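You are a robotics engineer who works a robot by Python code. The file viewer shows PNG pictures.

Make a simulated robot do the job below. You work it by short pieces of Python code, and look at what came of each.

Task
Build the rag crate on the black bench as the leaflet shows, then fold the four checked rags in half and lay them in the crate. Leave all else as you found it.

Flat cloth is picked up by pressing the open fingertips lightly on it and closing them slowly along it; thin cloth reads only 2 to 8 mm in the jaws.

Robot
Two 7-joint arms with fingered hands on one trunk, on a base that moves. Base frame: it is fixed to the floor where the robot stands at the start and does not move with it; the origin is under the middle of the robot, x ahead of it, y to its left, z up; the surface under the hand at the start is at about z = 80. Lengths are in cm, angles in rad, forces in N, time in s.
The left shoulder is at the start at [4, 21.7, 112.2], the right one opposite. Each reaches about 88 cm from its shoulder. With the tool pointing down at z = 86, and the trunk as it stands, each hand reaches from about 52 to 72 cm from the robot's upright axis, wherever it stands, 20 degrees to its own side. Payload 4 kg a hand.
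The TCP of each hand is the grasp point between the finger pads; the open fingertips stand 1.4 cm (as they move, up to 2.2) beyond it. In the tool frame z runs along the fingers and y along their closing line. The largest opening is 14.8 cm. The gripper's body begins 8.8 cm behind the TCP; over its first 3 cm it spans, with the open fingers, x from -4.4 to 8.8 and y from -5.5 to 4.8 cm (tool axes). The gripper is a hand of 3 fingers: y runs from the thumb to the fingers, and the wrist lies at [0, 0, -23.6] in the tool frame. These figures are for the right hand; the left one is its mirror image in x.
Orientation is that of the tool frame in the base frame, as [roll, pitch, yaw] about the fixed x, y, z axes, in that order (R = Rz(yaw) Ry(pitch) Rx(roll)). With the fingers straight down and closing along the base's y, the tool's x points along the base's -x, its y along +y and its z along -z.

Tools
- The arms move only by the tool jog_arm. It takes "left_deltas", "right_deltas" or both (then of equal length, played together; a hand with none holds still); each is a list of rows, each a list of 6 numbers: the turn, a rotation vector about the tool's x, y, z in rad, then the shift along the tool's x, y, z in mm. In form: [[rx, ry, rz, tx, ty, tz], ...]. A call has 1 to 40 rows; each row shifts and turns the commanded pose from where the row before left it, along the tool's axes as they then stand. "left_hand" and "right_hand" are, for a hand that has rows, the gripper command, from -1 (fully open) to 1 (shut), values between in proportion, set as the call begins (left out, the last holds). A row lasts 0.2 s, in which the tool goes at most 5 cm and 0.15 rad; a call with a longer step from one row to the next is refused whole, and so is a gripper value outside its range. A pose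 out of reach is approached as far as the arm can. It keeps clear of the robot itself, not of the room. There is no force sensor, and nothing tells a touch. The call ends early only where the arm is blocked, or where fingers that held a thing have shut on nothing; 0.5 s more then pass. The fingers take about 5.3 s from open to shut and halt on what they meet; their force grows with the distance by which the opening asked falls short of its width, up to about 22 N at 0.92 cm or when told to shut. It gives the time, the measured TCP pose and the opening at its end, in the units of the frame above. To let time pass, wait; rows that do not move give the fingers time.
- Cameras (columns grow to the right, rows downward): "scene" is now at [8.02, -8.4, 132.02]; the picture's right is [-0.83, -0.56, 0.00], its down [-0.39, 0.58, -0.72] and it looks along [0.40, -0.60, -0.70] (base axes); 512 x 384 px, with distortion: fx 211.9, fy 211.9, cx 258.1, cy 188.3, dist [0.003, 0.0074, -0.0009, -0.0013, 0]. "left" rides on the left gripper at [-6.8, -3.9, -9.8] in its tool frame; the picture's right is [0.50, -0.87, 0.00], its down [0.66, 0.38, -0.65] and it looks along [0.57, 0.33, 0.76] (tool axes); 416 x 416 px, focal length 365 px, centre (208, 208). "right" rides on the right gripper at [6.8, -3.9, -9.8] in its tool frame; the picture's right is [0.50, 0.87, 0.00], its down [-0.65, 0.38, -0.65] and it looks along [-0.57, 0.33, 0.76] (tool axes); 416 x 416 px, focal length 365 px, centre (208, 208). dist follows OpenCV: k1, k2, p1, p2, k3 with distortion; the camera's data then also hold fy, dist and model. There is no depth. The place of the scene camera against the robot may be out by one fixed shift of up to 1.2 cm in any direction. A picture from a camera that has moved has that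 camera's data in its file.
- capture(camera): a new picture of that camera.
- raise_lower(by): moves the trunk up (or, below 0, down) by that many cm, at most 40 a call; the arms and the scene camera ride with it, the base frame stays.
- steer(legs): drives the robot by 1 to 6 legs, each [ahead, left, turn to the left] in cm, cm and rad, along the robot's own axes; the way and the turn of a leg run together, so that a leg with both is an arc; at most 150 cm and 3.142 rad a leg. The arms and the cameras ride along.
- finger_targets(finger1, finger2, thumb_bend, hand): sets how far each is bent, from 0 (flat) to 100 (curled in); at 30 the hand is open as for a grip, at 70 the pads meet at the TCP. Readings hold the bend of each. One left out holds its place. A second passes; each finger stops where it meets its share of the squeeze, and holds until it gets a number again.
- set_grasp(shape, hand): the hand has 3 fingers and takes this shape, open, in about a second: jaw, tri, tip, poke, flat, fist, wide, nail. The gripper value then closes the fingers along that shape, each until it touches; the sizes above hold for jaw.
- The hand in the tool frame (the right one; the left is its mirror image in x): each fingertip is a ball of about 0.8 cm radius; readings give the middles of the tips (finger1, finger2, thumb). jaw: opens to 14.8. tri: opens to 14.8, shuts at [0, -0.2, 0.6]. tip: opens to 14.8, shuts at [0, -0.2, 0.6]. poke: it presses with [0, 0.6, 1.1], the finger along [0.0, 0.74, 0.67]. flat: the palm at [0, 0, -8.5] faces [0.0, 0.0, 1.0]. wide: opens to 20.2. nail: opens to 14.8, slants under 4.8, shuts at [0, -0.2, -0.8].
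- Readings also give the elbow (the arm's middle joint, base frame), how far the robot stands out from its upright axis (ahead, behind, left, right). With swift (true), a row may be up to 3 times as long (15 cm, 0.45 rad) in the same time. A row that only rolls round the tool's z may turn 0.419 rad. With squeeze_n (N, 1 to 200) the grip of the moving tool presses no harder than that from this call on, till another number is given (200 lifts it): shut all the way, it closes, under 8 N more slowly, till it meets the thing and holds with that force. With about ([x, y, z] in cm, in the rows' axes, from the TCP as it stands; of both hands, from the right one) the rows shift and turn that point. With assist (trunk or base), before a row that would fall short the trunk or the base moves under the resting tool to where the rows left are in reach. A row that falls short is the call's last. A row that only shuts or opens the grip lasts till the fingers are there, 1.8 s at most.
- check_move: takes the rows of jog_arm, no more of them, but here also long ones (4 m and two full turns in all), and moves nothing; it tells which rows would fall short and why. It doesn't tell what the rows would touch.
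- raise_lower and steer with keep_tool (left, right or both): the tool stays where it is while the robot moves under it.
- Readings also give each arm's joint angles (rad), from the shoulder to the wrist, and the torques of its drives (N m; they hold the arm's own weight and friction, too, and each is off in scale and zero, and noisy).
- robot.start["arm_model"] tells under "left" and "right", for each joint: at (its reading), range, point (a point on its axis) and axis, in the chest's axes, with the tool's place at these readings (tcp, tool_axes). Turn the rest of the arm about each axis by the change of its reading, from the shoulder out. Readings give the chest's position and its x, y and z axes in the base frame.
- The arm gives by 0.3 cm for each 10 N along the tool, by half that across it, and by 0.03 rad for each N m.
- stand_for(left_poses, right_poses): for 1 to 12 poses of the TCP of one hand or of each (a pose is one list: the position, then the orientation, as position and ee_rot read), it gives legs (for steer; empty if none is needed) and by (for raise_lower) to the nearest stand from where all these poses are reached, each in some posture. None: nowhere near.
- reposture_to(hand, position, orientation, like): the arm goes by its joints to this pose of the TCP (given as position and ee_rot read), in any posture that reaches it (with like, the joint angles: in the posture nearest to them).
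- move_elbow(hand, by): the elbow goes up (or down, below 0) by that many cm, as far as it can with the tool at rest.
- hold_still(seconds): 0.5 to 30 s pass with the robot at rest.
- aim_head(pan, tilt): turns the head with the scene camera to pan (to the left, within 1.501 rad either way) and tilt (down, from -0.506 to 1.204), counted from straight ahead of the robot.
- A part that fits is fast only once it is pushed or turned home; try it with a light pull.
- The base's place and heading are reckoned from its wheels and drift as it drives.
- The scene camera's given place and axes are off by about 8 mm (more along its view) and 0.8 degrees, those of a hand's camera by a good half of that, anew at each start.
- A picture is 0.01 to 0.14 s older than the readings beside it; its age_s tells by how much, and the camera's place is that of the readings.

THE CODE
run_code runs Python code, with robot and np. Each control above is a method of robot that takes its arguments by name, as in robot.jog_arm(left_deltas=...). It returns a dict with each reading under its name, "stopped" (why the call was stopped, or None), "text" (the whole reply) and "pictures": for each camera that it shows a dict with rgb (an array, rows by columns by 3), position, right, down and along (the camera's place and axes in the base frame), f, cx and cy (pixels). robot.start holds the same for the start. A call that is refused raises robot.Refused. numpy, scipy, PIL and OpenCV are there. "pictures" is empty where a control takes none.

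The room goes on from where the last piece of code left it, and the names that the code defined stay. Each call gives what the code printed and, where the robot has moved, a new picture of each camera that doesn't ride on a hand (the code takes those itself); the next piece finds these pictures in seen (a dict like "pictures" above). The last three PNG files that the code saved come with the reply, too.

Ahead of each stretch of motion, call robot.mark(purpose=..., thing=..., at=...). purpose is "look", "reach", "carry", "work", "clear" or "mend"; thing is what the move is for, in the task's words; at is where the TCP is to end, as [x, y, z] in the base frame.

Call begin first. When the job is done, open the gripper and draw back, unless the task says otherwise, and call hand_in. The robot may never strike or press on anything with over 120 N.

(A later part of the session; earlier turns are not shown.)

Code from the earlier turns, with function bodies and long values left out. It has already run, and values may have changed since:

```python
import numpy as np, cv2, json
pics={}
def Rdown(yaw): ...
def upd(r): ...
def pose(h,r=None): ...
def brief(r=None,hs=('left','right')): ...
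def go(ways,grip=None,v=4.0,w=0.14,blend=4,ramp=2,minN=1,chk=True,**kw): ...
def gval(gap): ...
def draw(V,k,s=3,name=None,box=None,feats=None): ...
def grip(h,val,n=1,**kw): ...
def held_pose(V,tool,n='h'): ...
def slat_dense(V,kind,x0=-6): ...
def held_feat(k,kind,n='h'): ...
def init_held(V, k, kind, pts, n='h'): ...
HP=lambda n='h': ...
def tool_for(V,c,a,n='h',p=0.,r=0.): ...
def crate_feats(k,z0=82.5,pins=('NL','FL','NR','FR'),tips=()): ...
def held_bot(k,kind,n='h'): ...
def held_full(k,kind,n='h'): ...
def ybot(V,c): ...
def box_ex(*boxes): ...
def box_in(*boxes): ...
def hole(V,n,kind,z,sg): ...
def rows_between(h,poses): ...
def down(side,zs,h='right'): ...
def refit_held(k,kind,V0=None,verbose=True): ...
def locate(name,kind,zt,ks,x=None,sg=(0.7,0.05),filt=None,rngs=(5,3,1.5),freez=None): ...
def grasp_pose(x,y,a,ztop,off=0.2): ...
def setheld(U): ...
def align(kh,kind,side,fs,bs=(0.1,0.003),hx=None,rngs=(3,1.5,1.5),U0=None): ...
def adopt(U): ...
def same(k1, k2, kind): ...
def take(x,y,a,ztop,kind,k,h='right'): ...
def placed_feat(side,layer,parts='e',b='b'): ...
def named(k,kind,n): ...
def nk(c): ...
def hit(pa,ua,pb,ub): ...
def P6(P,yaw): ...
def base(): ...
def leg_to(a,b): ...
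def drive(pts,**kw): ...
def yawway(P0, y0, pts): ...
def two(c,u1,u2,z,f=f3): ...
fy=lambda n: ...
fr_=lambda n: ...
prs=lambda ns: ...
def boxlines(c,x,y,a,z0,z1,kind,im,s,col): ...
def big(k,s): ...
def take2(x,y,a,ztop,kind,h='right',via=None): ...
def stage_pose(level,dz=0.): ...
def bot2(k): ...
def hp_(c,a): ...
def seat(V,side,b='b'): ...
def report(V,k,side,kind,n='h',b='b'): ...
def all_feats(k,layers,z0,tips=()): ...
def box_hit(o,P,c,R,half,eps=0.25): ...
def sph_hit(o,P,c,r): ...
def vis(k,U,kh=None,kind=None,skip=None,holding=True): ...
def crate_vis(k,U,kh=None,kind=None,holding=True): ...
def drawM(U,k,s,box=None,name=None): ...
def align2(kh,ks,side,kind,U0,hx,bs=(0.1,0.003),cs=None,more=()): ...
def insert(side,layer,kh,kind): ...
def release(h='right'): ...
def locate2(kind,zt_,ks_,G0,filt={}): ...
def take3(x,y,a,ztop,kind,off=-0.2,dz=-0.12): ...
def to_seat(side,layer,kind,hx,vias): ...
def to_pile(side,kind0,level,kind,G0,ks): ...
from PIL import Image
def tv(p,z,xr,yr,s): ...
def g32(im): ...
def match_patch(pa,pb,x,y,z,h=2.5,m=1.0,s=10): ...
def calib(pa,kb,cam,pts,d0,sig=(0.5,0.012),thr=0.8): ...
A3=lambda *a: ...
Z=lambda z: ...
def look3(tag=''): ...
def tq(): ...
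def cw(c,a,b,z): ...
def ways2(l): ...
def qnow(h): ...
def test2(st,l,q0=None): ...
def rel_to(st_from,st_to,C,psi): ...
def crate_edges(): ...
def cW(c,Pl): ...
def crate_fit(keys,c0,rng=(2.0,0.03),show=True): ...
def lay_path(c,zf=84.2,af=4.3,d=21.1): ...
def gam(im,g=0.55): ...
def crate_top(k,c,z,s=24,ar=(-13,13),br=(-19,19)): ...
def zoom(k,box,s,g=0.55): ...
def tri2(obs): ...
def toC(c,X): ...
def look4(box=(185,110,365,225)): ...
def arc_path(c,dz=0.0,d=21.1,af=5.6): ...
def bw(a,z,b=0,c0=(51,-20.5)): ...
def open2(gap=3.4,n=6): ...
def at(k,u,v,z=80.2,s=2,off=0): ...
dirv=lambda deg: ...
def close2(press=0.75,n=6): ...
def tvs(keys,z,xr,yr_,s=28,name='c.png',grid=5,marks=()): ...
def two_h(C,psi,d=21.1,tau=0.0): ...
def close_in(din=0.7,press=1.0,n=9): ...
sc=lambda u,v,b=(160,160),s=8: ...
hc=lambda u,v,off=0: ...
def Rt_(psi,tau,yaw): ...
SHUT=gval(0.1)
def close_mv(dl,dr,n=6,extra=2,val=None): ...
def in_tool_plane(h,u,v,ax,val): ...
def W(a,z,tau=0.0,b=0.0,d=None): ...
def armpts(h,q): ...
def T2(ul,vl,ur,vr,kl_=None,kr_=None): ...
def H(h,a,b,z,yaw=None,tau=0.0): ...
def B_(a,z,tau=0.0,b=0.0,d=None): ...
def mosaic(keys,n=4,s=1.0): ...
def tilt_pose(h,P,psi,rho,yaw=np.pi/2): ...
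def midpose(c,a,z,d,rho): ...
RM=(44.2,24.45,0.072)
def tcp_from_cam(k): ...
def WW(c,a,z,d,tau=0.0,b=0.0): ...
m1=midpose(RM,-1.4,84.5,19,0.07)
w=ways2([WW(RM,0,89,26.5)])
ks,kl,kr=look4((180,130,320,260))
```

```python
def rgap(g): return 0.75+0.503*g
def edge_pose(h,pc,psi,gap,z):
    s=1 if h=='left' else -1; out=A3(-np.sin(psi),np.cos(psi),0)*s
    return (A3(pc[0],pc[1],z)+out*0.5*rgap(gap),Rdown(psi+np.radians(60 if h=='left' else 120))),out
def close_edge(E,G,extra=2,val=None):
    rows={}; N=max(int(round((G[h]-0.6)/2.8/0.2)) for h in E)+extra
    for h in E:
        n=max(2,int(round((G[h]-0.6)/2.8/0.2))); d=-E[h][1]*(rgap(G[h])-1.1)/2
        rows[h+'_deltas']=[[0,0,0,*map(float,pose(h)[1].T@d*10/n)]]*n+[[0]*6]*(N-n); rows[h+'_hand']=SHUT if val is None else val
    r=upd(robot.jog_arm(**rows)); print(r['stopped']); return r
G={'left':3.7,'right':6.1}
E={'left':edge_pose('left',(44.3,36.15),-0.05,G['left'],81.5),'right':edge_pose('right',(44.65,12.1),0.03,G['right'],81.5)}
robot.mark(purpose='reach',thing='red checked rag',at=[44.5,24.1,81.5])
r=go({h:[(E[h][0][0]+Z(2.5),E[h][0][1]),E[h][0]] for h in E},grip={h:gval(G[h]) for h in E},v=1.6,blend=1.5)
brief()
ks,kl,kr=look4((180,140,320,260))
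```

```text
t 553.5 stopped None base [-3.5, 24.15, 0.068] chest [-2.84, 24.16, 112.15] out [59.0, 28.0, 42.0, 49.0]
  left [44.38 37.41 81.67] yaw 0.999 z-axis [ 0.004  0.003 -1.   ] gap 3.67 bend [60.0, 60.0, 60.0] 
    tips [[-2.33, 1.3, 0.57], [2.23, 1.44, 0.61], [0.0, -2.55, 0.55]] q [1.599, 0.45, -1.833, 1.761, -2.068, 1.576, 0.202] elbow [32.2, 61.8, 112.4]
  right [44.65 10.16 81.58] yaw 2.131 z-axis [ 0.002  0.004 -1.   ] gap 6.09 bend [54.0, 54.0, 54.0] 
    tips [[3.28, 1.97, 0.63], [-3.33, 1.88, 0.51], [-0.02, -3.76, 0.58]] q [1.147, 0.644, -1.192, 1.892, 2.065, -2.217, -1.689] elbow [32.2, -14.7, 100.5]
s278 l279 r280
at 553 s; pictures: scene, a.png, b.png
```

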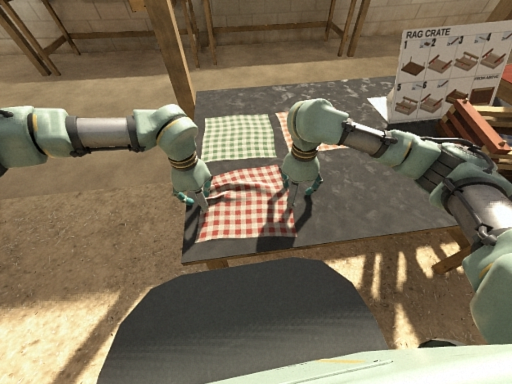

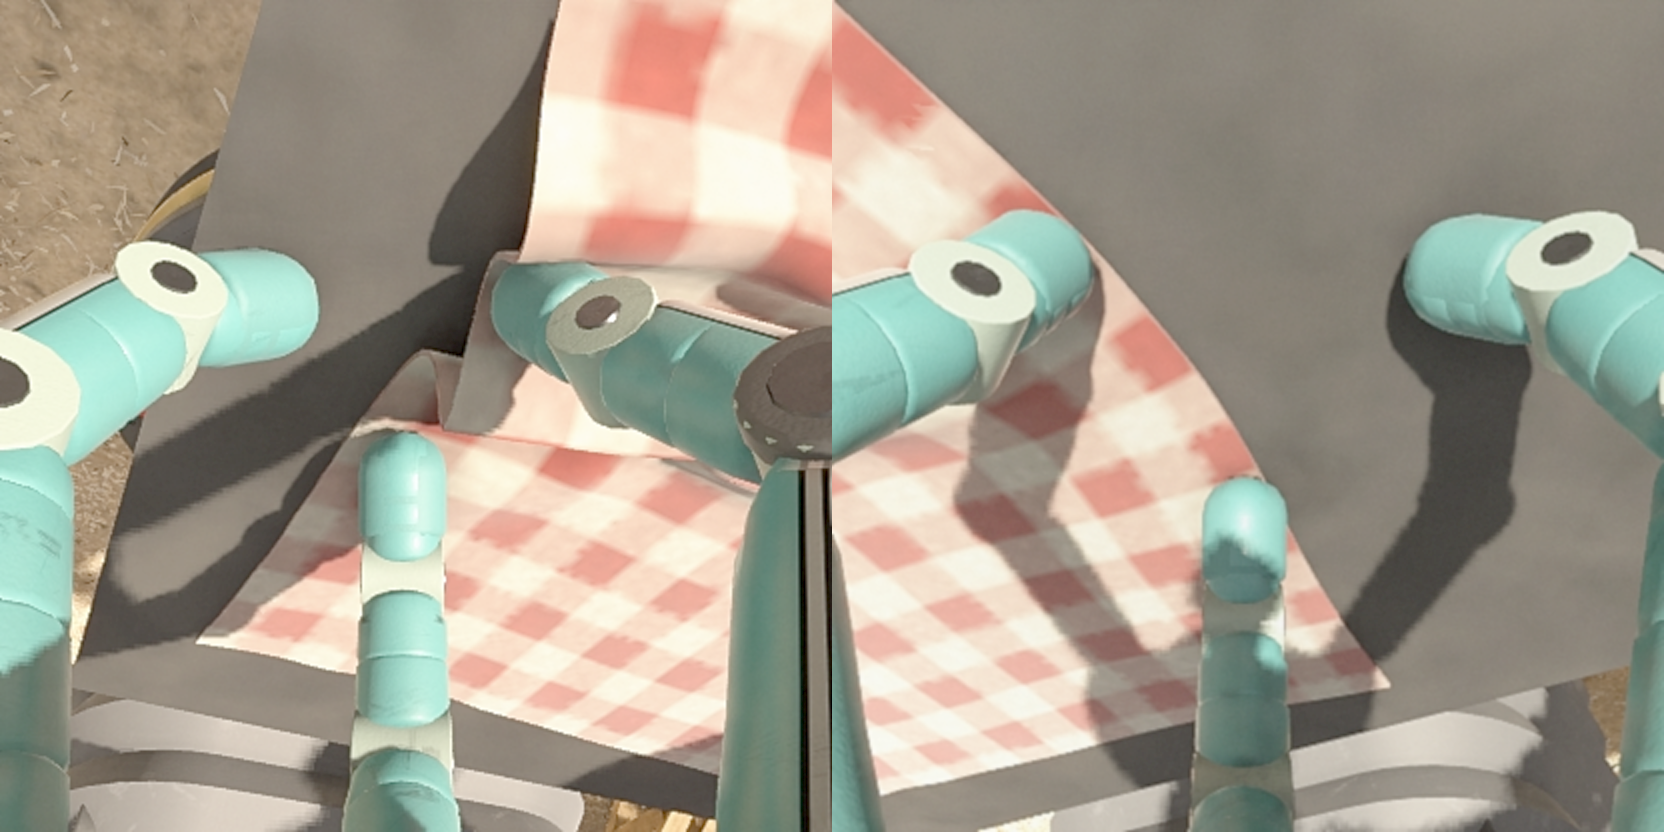

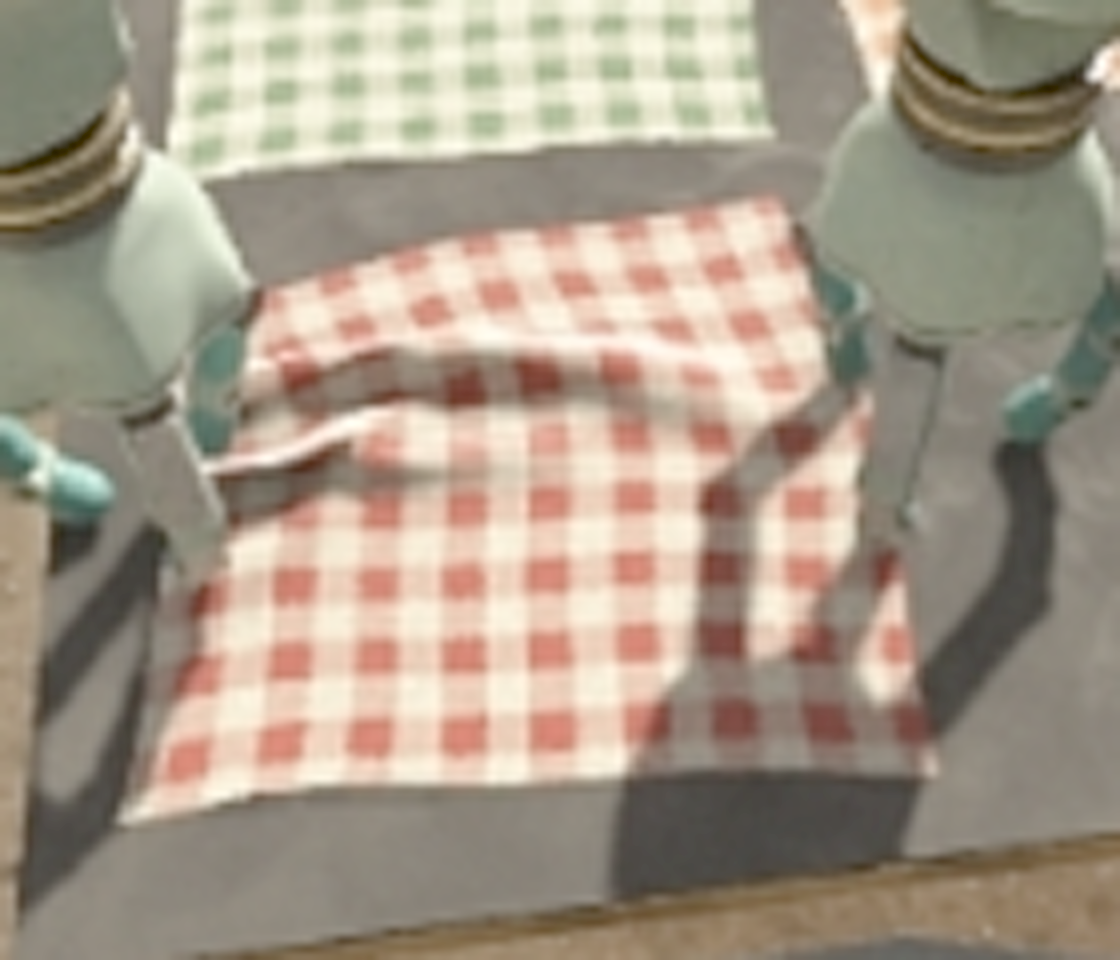

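```python
r=close_edge(E,G)
brief()
ks,kl,kr=look4((180,140,320,260))
```

```text
None
t 556.4 stopped None base [-3.5, 24.15, 0.068] chest [-2.79, 24.16, 112.14] out [58.0, 28.0, 41.0, 47.0]
  left [44.31 36.73 81.47] yaw 1.000 z-axis [ 0.003  0.004 -1.   ] gap 0.0 bend [86.0, 81.0, 80.0] 
    tips [[2.23, -1.47, -1.31], [-1.59, 0.01, -0.72], [0.01, 0.2, 0.02]] q [1.595, 0.435, -1.831, 1.758, -2.07, 1.578, 0.215] elbow [32.5, 61.2, 112.3]
  right [44.77 11.52 81.64] yaw 2.123 z-axis [ 0.004 -0.003 -1.   ] gap 0.0 bend [70.0, 68.0, 70.0] 
    tips [[0.33, 0.49, 0.65], [-1.11, 0.67, 0.26], [0.02, -0.35, 0.6]] q [1.168, 0.609, -1.216, 1.88, 2.065, -2.217, -1.653] elbow [32.9, -13.5, 100.8]
s281 l282 r283
at 556 s; pictures: scene, a.png, b.png
```

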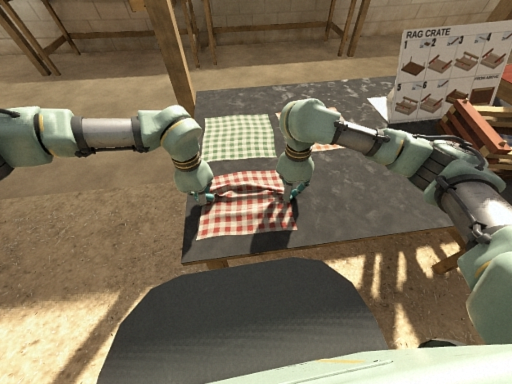

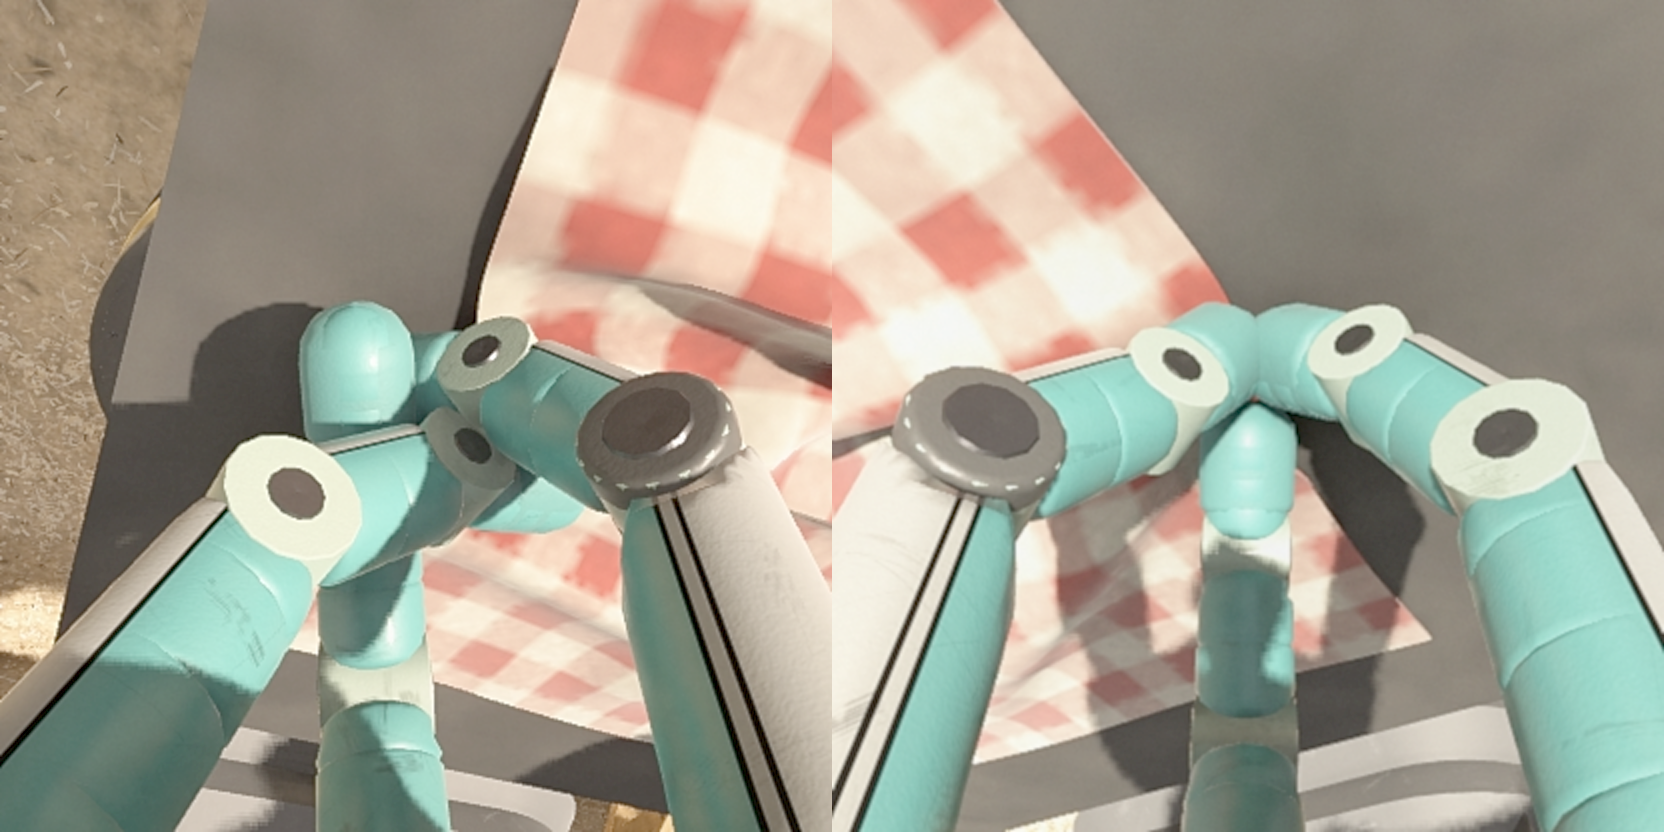

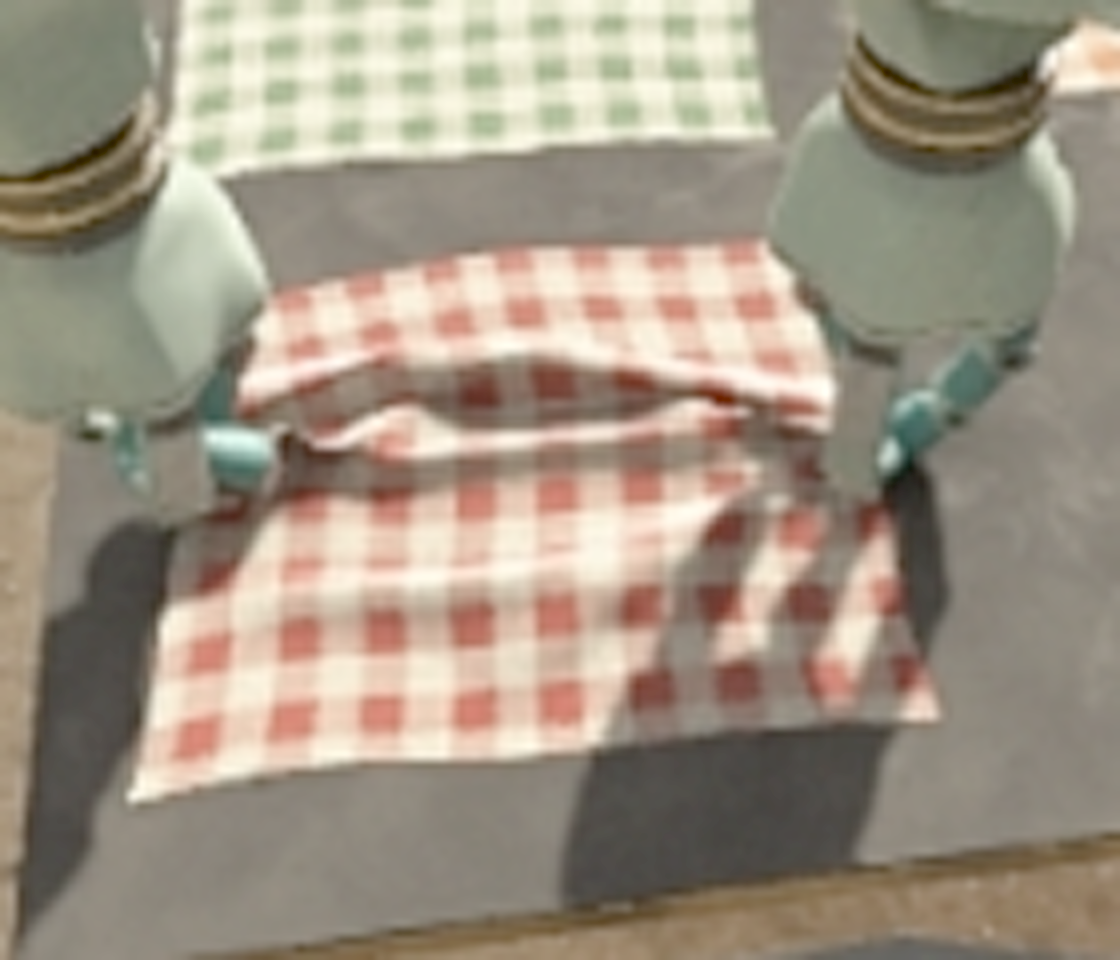

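```python
robot.mark(purpose='work',thing='red checked rag',at=[44.5,24.1,84.5])
r=go({h:[(pose(h)[0]+Z(3.0),pose(h)[1])] for h in E},v=1.0)
brief()
ks,kl,kr=look4((180,140,320,260))
```

```text
t 558.2 stopped None base [-3.51, 24.15, 0.066] chest [-2.77, 24.16, 112.14] out [59.0, 28.0, 41.0, 48.0]
  left [44.35 36.7  84.5 ] yaw 1.000 z-axis [ 0.003  0.004 -1.   ] gap 0.0 bend [80.0, 71.0, 76.0] 
    tips [[1.21, -0.67, -0.41], [0.13, 0.67, 0.6], [-0.02, -0.7, 0.7]] q [1.651, 0.44, -1.812, 1.772, -2.032, 1.62, 0.195] elbow [32.3, 61.4, 114.3]
  right [44.6  11.52 84.45] yaw 2.123 z-axis [-0.    -0.003 -1.   ] gap 0.0 bend [70.0, 69.0, 70.0] 
    tips [[0.38, 0.59, 0.75], [-1.05, 0.66, 0.34], [0.05, -0.35, 0.59]] q [1.25, 0.62, -1.244, 1.897, 2.152, -2.229, -1.613] elbow [33.6, -13.8, 103.2]
s284 l285 r286
at 559 s; pictures: scene, a.png, b.png
```

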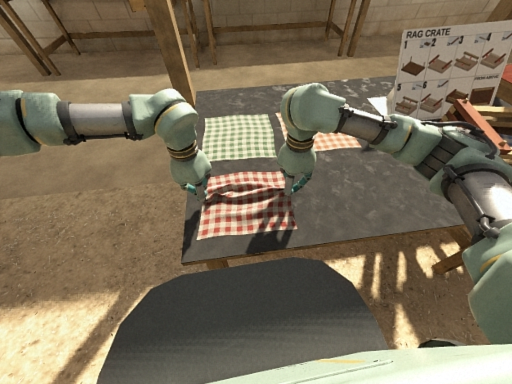

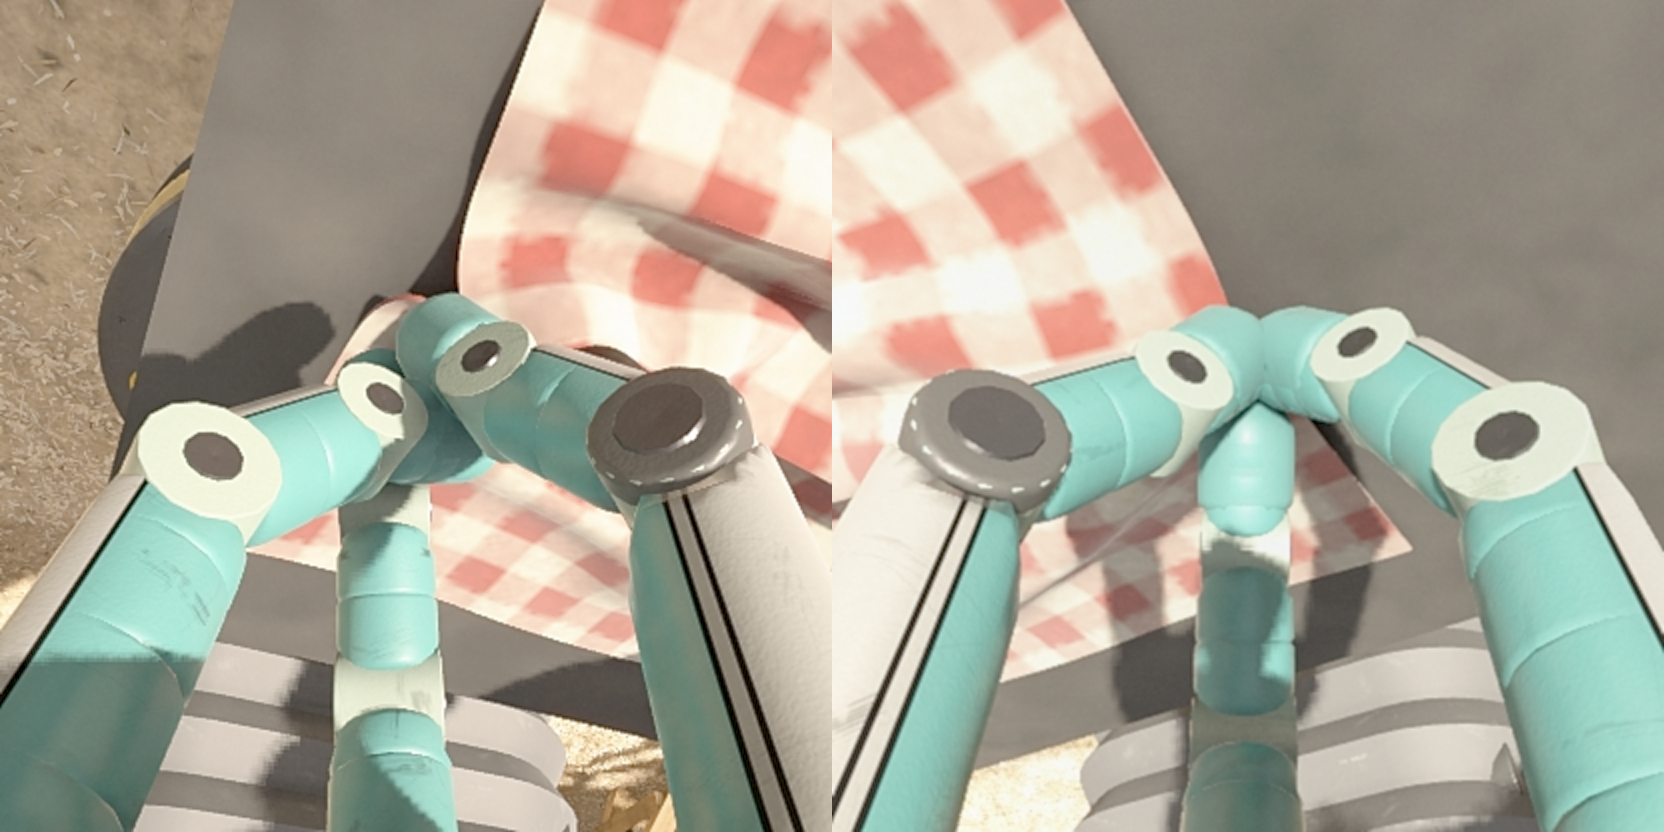

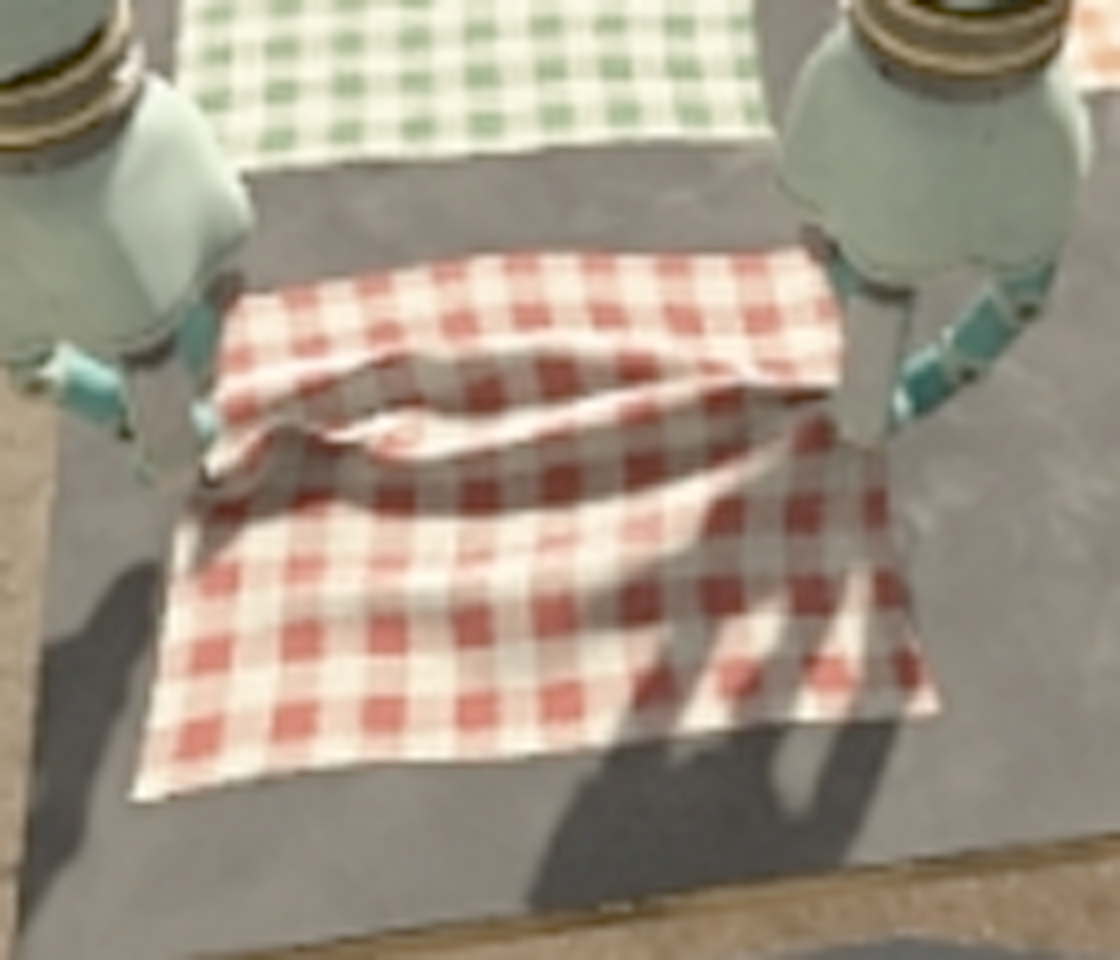

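```python
robot.mark(purpose='mend',thing='red checked rag',at=[44.3,35.0,81.5])
r=go({'left':[(A3(44.3,35.3,85.2),Rdown(np.radians(80)))]},grip={'left':gval(4.2)},v=1.0,minN=7,squeeze_n=12)
brief()
ks,kl,kr=look4((180,140,320,260))
tvs([ks,kl],80.4,(30,58),(22,42),s=30)
```

```text
t 561.4 stopped None base [-3.51, 24.15, 0.066] chest [-2.78, 24.16, 112.14] out [56.0, 28.0, 40.0, 48.0]
  left [44.23 35.3  85.21] yaw 1.398 z-axis [-0.004 -0.001 -1.   ] gap 4.06 bend [59.0, 59.0, 59.0] 
    tips [[-2.55, 1.37, 0.6], [2.55, 1.43, 0.61], [0.01, -2.96, 0.57]] q [1.627, 0.415, -1.754, 1.761, -2.061, 1.682, 0.583] elbow [32.7, 60.6, 113.6]
  right [44.61 11.52 84.45] yaw 2.123 z-axis [-0.    -0.003 -1.   ] gap 0.0 bend [70.0, 69.0, 70.0] 
    tips [[0.38, 0.59, 0.75], [-1.05, 0.66, 0.34], [0.05, -0.35, 0.59]] q [1.25, 0.62, -1.244, 1.897, 2.152, -2.229, -1.613] elbow [33.6, -13.8, 103.2]
s287 l288 r289
at 561 s; pictures: scene, a.png, b.png, c.png
```

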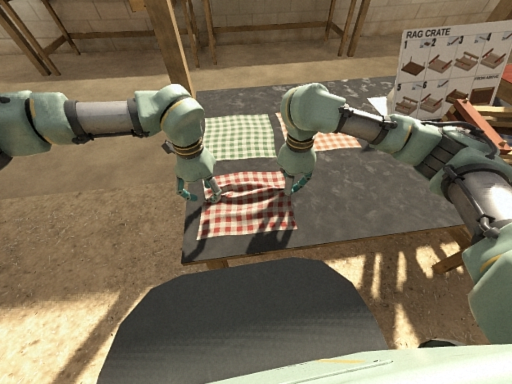

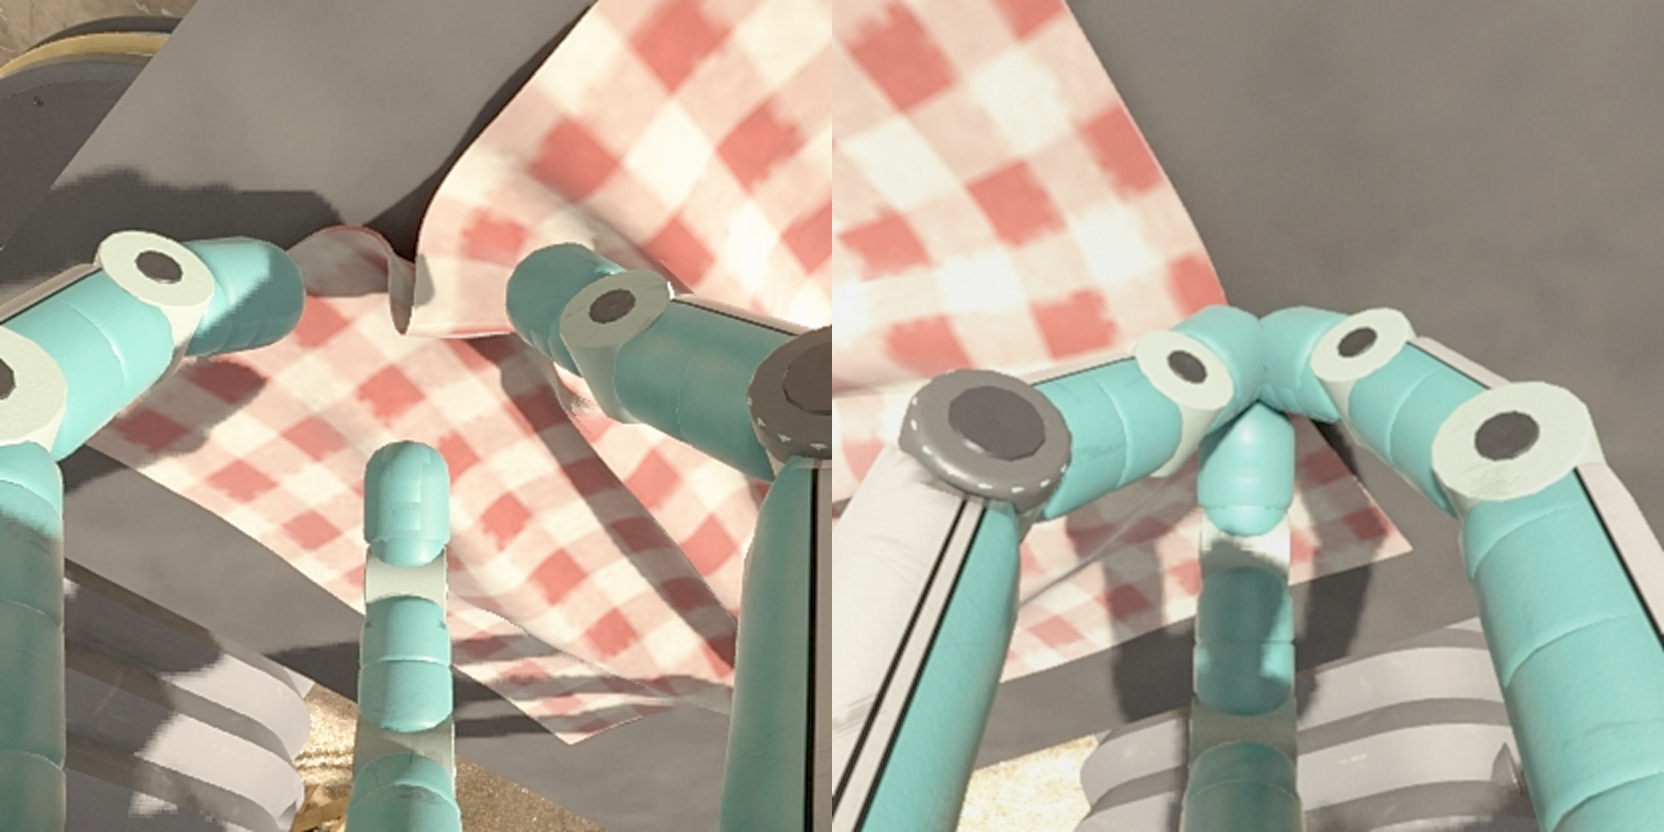

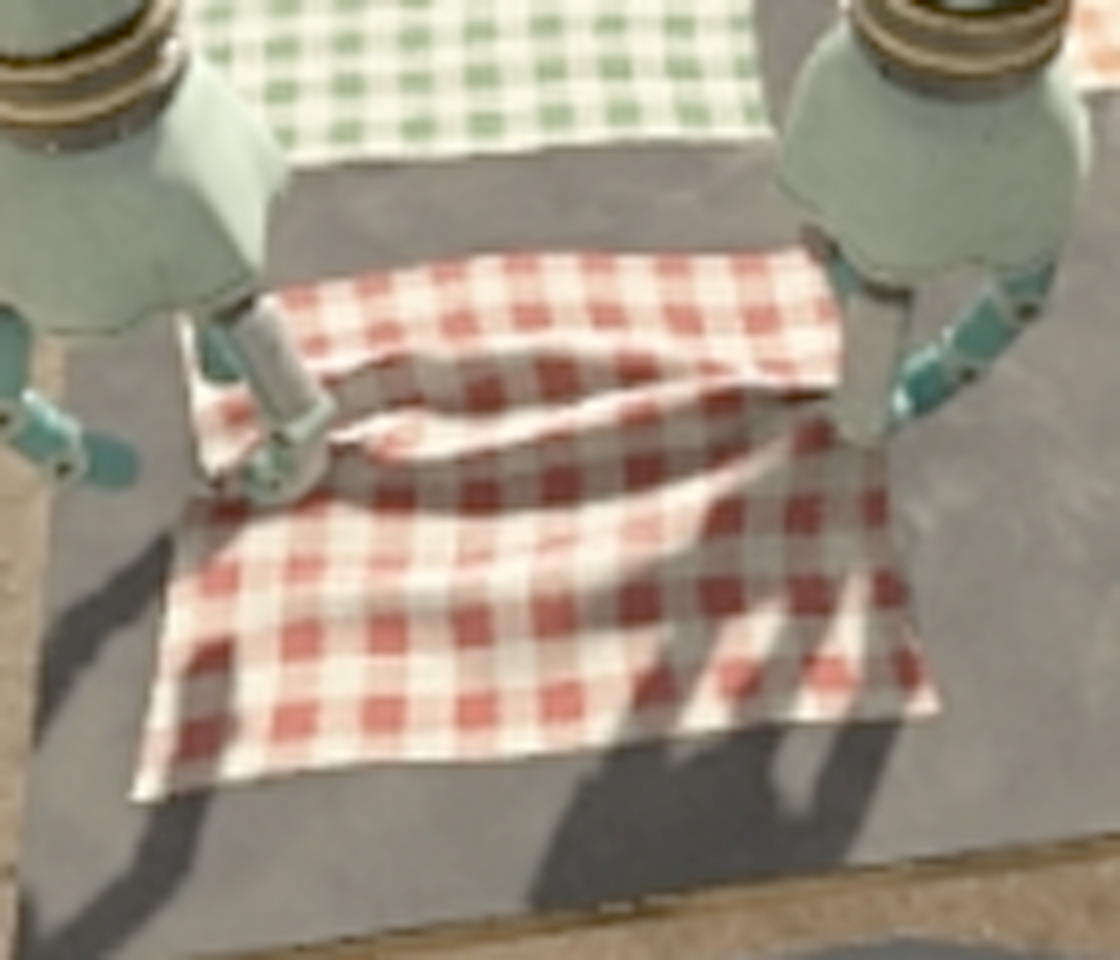

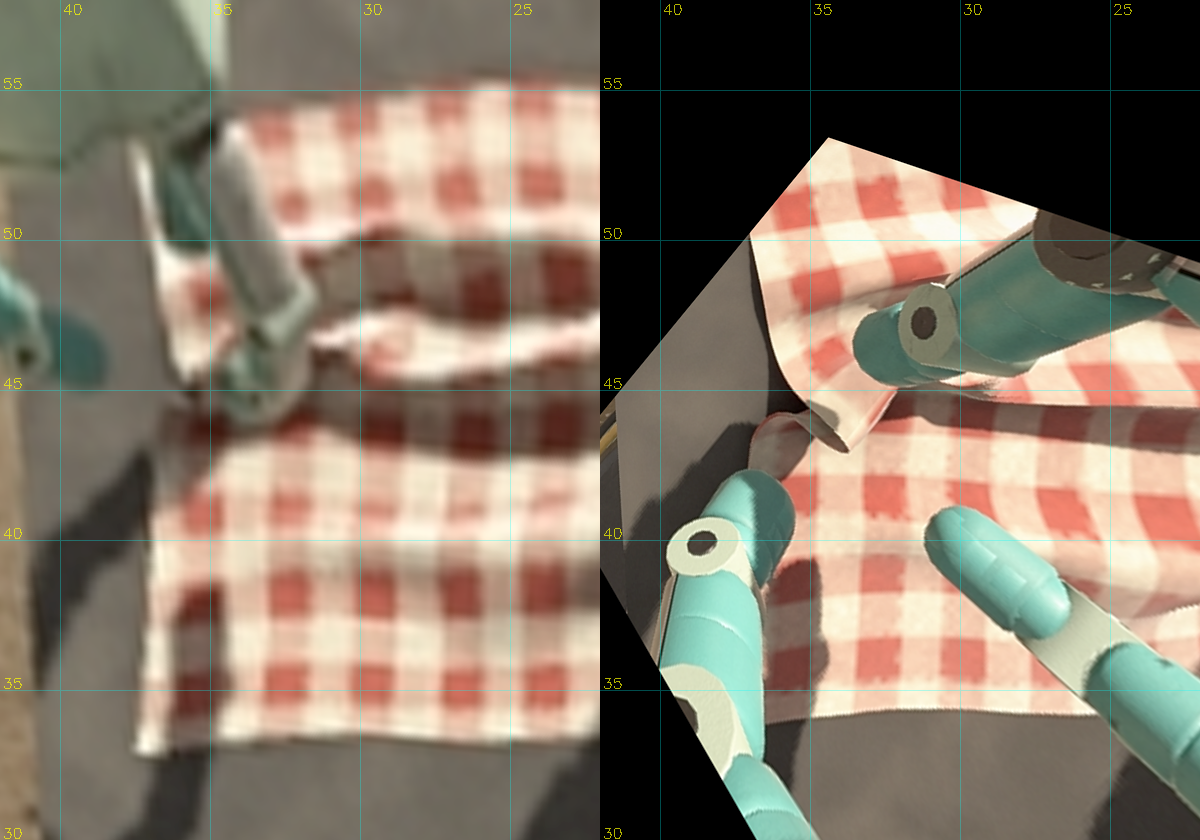

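```python
r=go({'left':[(A3(44.2,34.6,83.2),Rdown(np.radians(80))),(A3(44.2,34.6,81.5),Rdown(np.radians(80)))]},v=1.0,blend=1)
brief(hs=('left',))
d=pose('left')[1].T@A3(0,-0.7,0)*10/6
r=upd(robot.jog_arm(left_deltas=[[0,0,0,*map(float,d)]]*6+[[0]*6]*3,left_hand=SHUT,squeeze_n=12)); print(r['stopped'])
brief()
ks,kl,kr=look4((180,140,320,260))
```

```text
t 562.8 stopped None base [-3.5, 24.15, 0.068] chest [-2.8, 24.15, 112.14] out [56.0, 28.0, 39.0, 48.0]
  left [44.27 34.54 81.66] yaw 1.397 z-axis [ 0.003 -0.003 -1.   ] gap 4.09 bend [59.0, 59.0, 59.0] 
    tips [[-2.55, 1.37, 0.6], [2.48, 1.5, 0.54], [0.01, -2.96, 0.57]] q [1.56, 0.393, -1.775, 1.74, -2.112, 1.63, 0.621] elbow [33.1, 59.8, 111.3]
None
t 565.2 stopped None base [-3.51, 24.15, 0.066] chest [-2.82, 24.18, 112.14] out [56.0, 28.0, 39.0, 48.0]
  left [44.28 34.01 81.62] yaw 1.398 z-axis [ 0.004  0.001 -1.   ] gap 1.15 bend [71.0, 65.0, 67.0] 
    tips [[-0.29, 0.23, 0.61], [1.48, 0.86, 0.38], [-0.02, -1.08, 0.5]] q [1.56, 0.375, -1.775, 1.731, -2.114, 1.635, 0.628] elbow [33.3, 59.2, 111.2]
  right [44.61 11.54 84.44] yaw 2.123 z-axis [-0.    -0.003 -1.   ] gap 0.0 bend [70.0, 69.0, 70.0] 
    tips [[0.38, 0.59, 0.75], [-1.05, 0.66, 0.34], [0.05, -0.35, 0.59]] q [1.248, 0.618, -1.243, 1.895, 2.152, -2.229, -1.614] elbow [33.6, -13.8, 103.2]
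s290 l291 r292
at 565 s; pictures: scene, a.png, b.png
```

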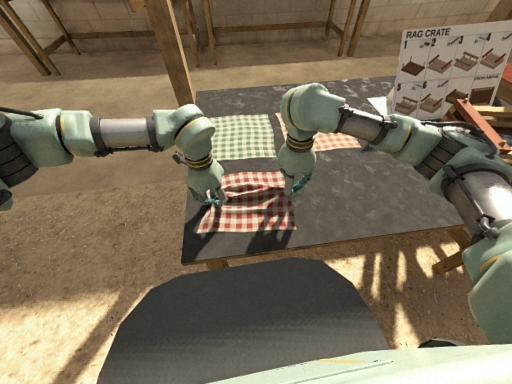

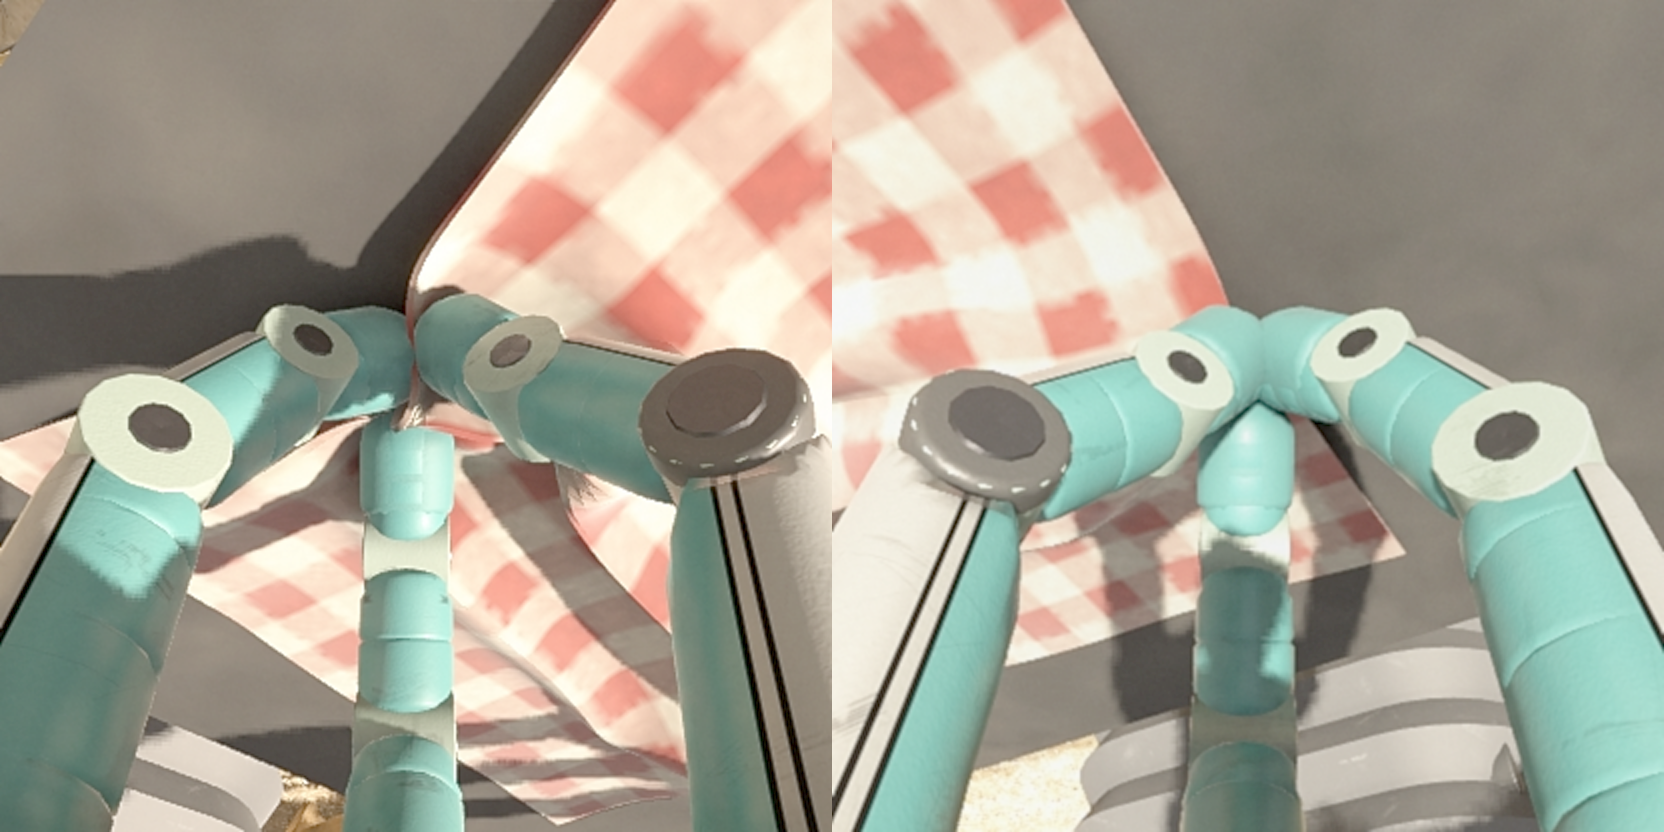

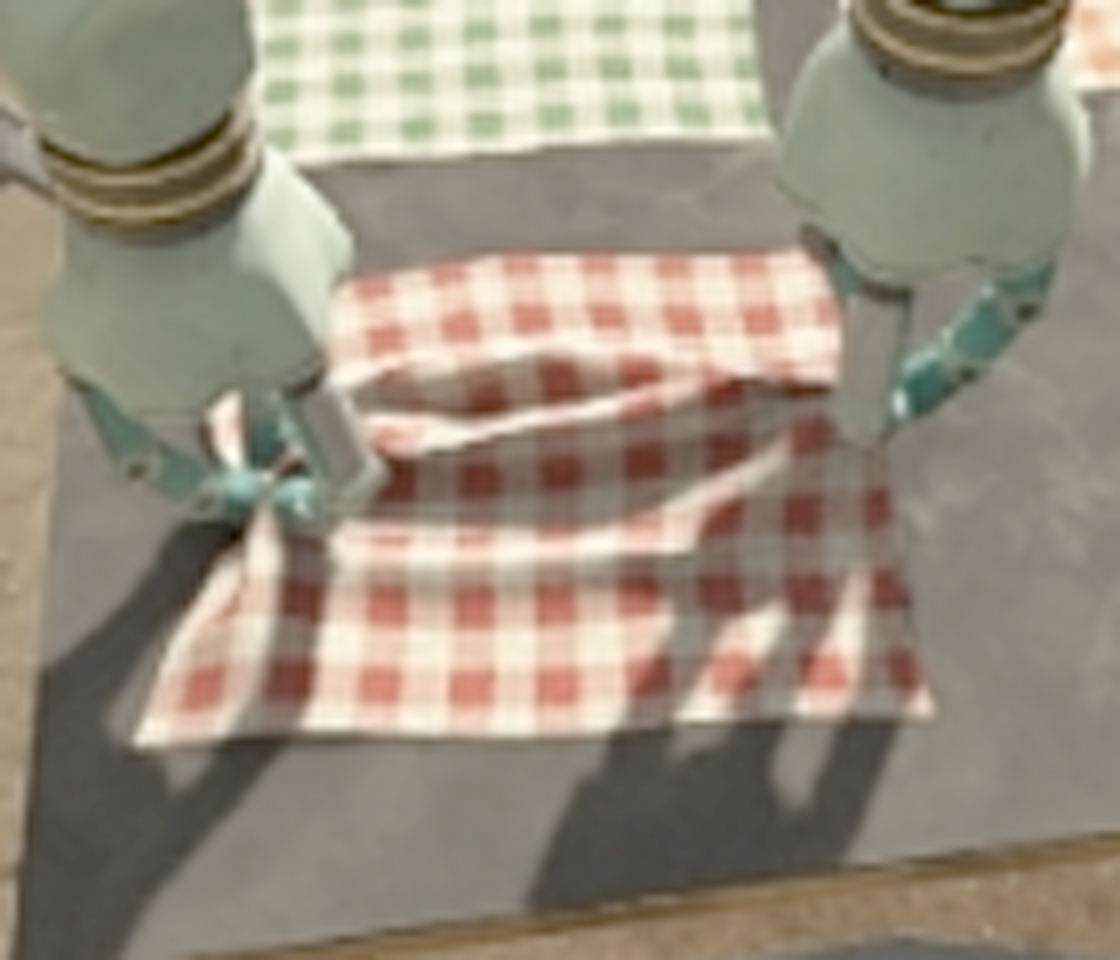

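```python
RM=(44.45,22.8,0.015)
robot.mark(purpose='work',thing='red checked rag',at=[44.5,22.8,98])
YL,YR=np.radians(82),np.radians(118)
w1=ways2([WW(RM,0,86.5,22.6)]); YL,YR=np.radians(88),np.radians(108); w2=ways2([WW(RM,0,98,22.6)])
r=go({h:w1[h]+w2[h] for h in w1},v=1.7,blend=2)
brief()
ks,kl,kr=look4((170,100,330,230))
```

```text
t 568.4 stopped None base [-3.51, 24.15, 0.066] chest [-2.77, 24.15, 112.16] out [55.0, 28.0, 39.0, 48.0]
  left [44.28 34.01 97.88] yaw 1.545 z-axis [-0.002  0.    -1.   ] gap 0.88 bend [71.0, 68.0, 68.0] 
    tips [[-0.36, 0.36, 0.61], [1.33, 0.74, 0.35], [0.02, -0.98, 0.49]] q [1.85, 0.384, -1.663, 1.71, -1.916, 1.88, 0.613] elbow [31.9, 59.3, 121.6]
  right [44.6  11.53 98.05] yaw 1.899 z-axis [-0.002  0.001 -1.   ] gap 0.0 bend [70.0, 69.0, 70.0] 
    tips [[0.38, 0.59, 0.75], [-1.05, 0.66, 0.34], [0.05, -0.35, 0.59]] q [1.648, 0.628, -1.36, 1.862, 2.515, -2.253, -1.333] elbow [34.7, -14.0, 115.3]
s293 l294 r295
at 569 s; pictures: scene, a.png, b.png
```

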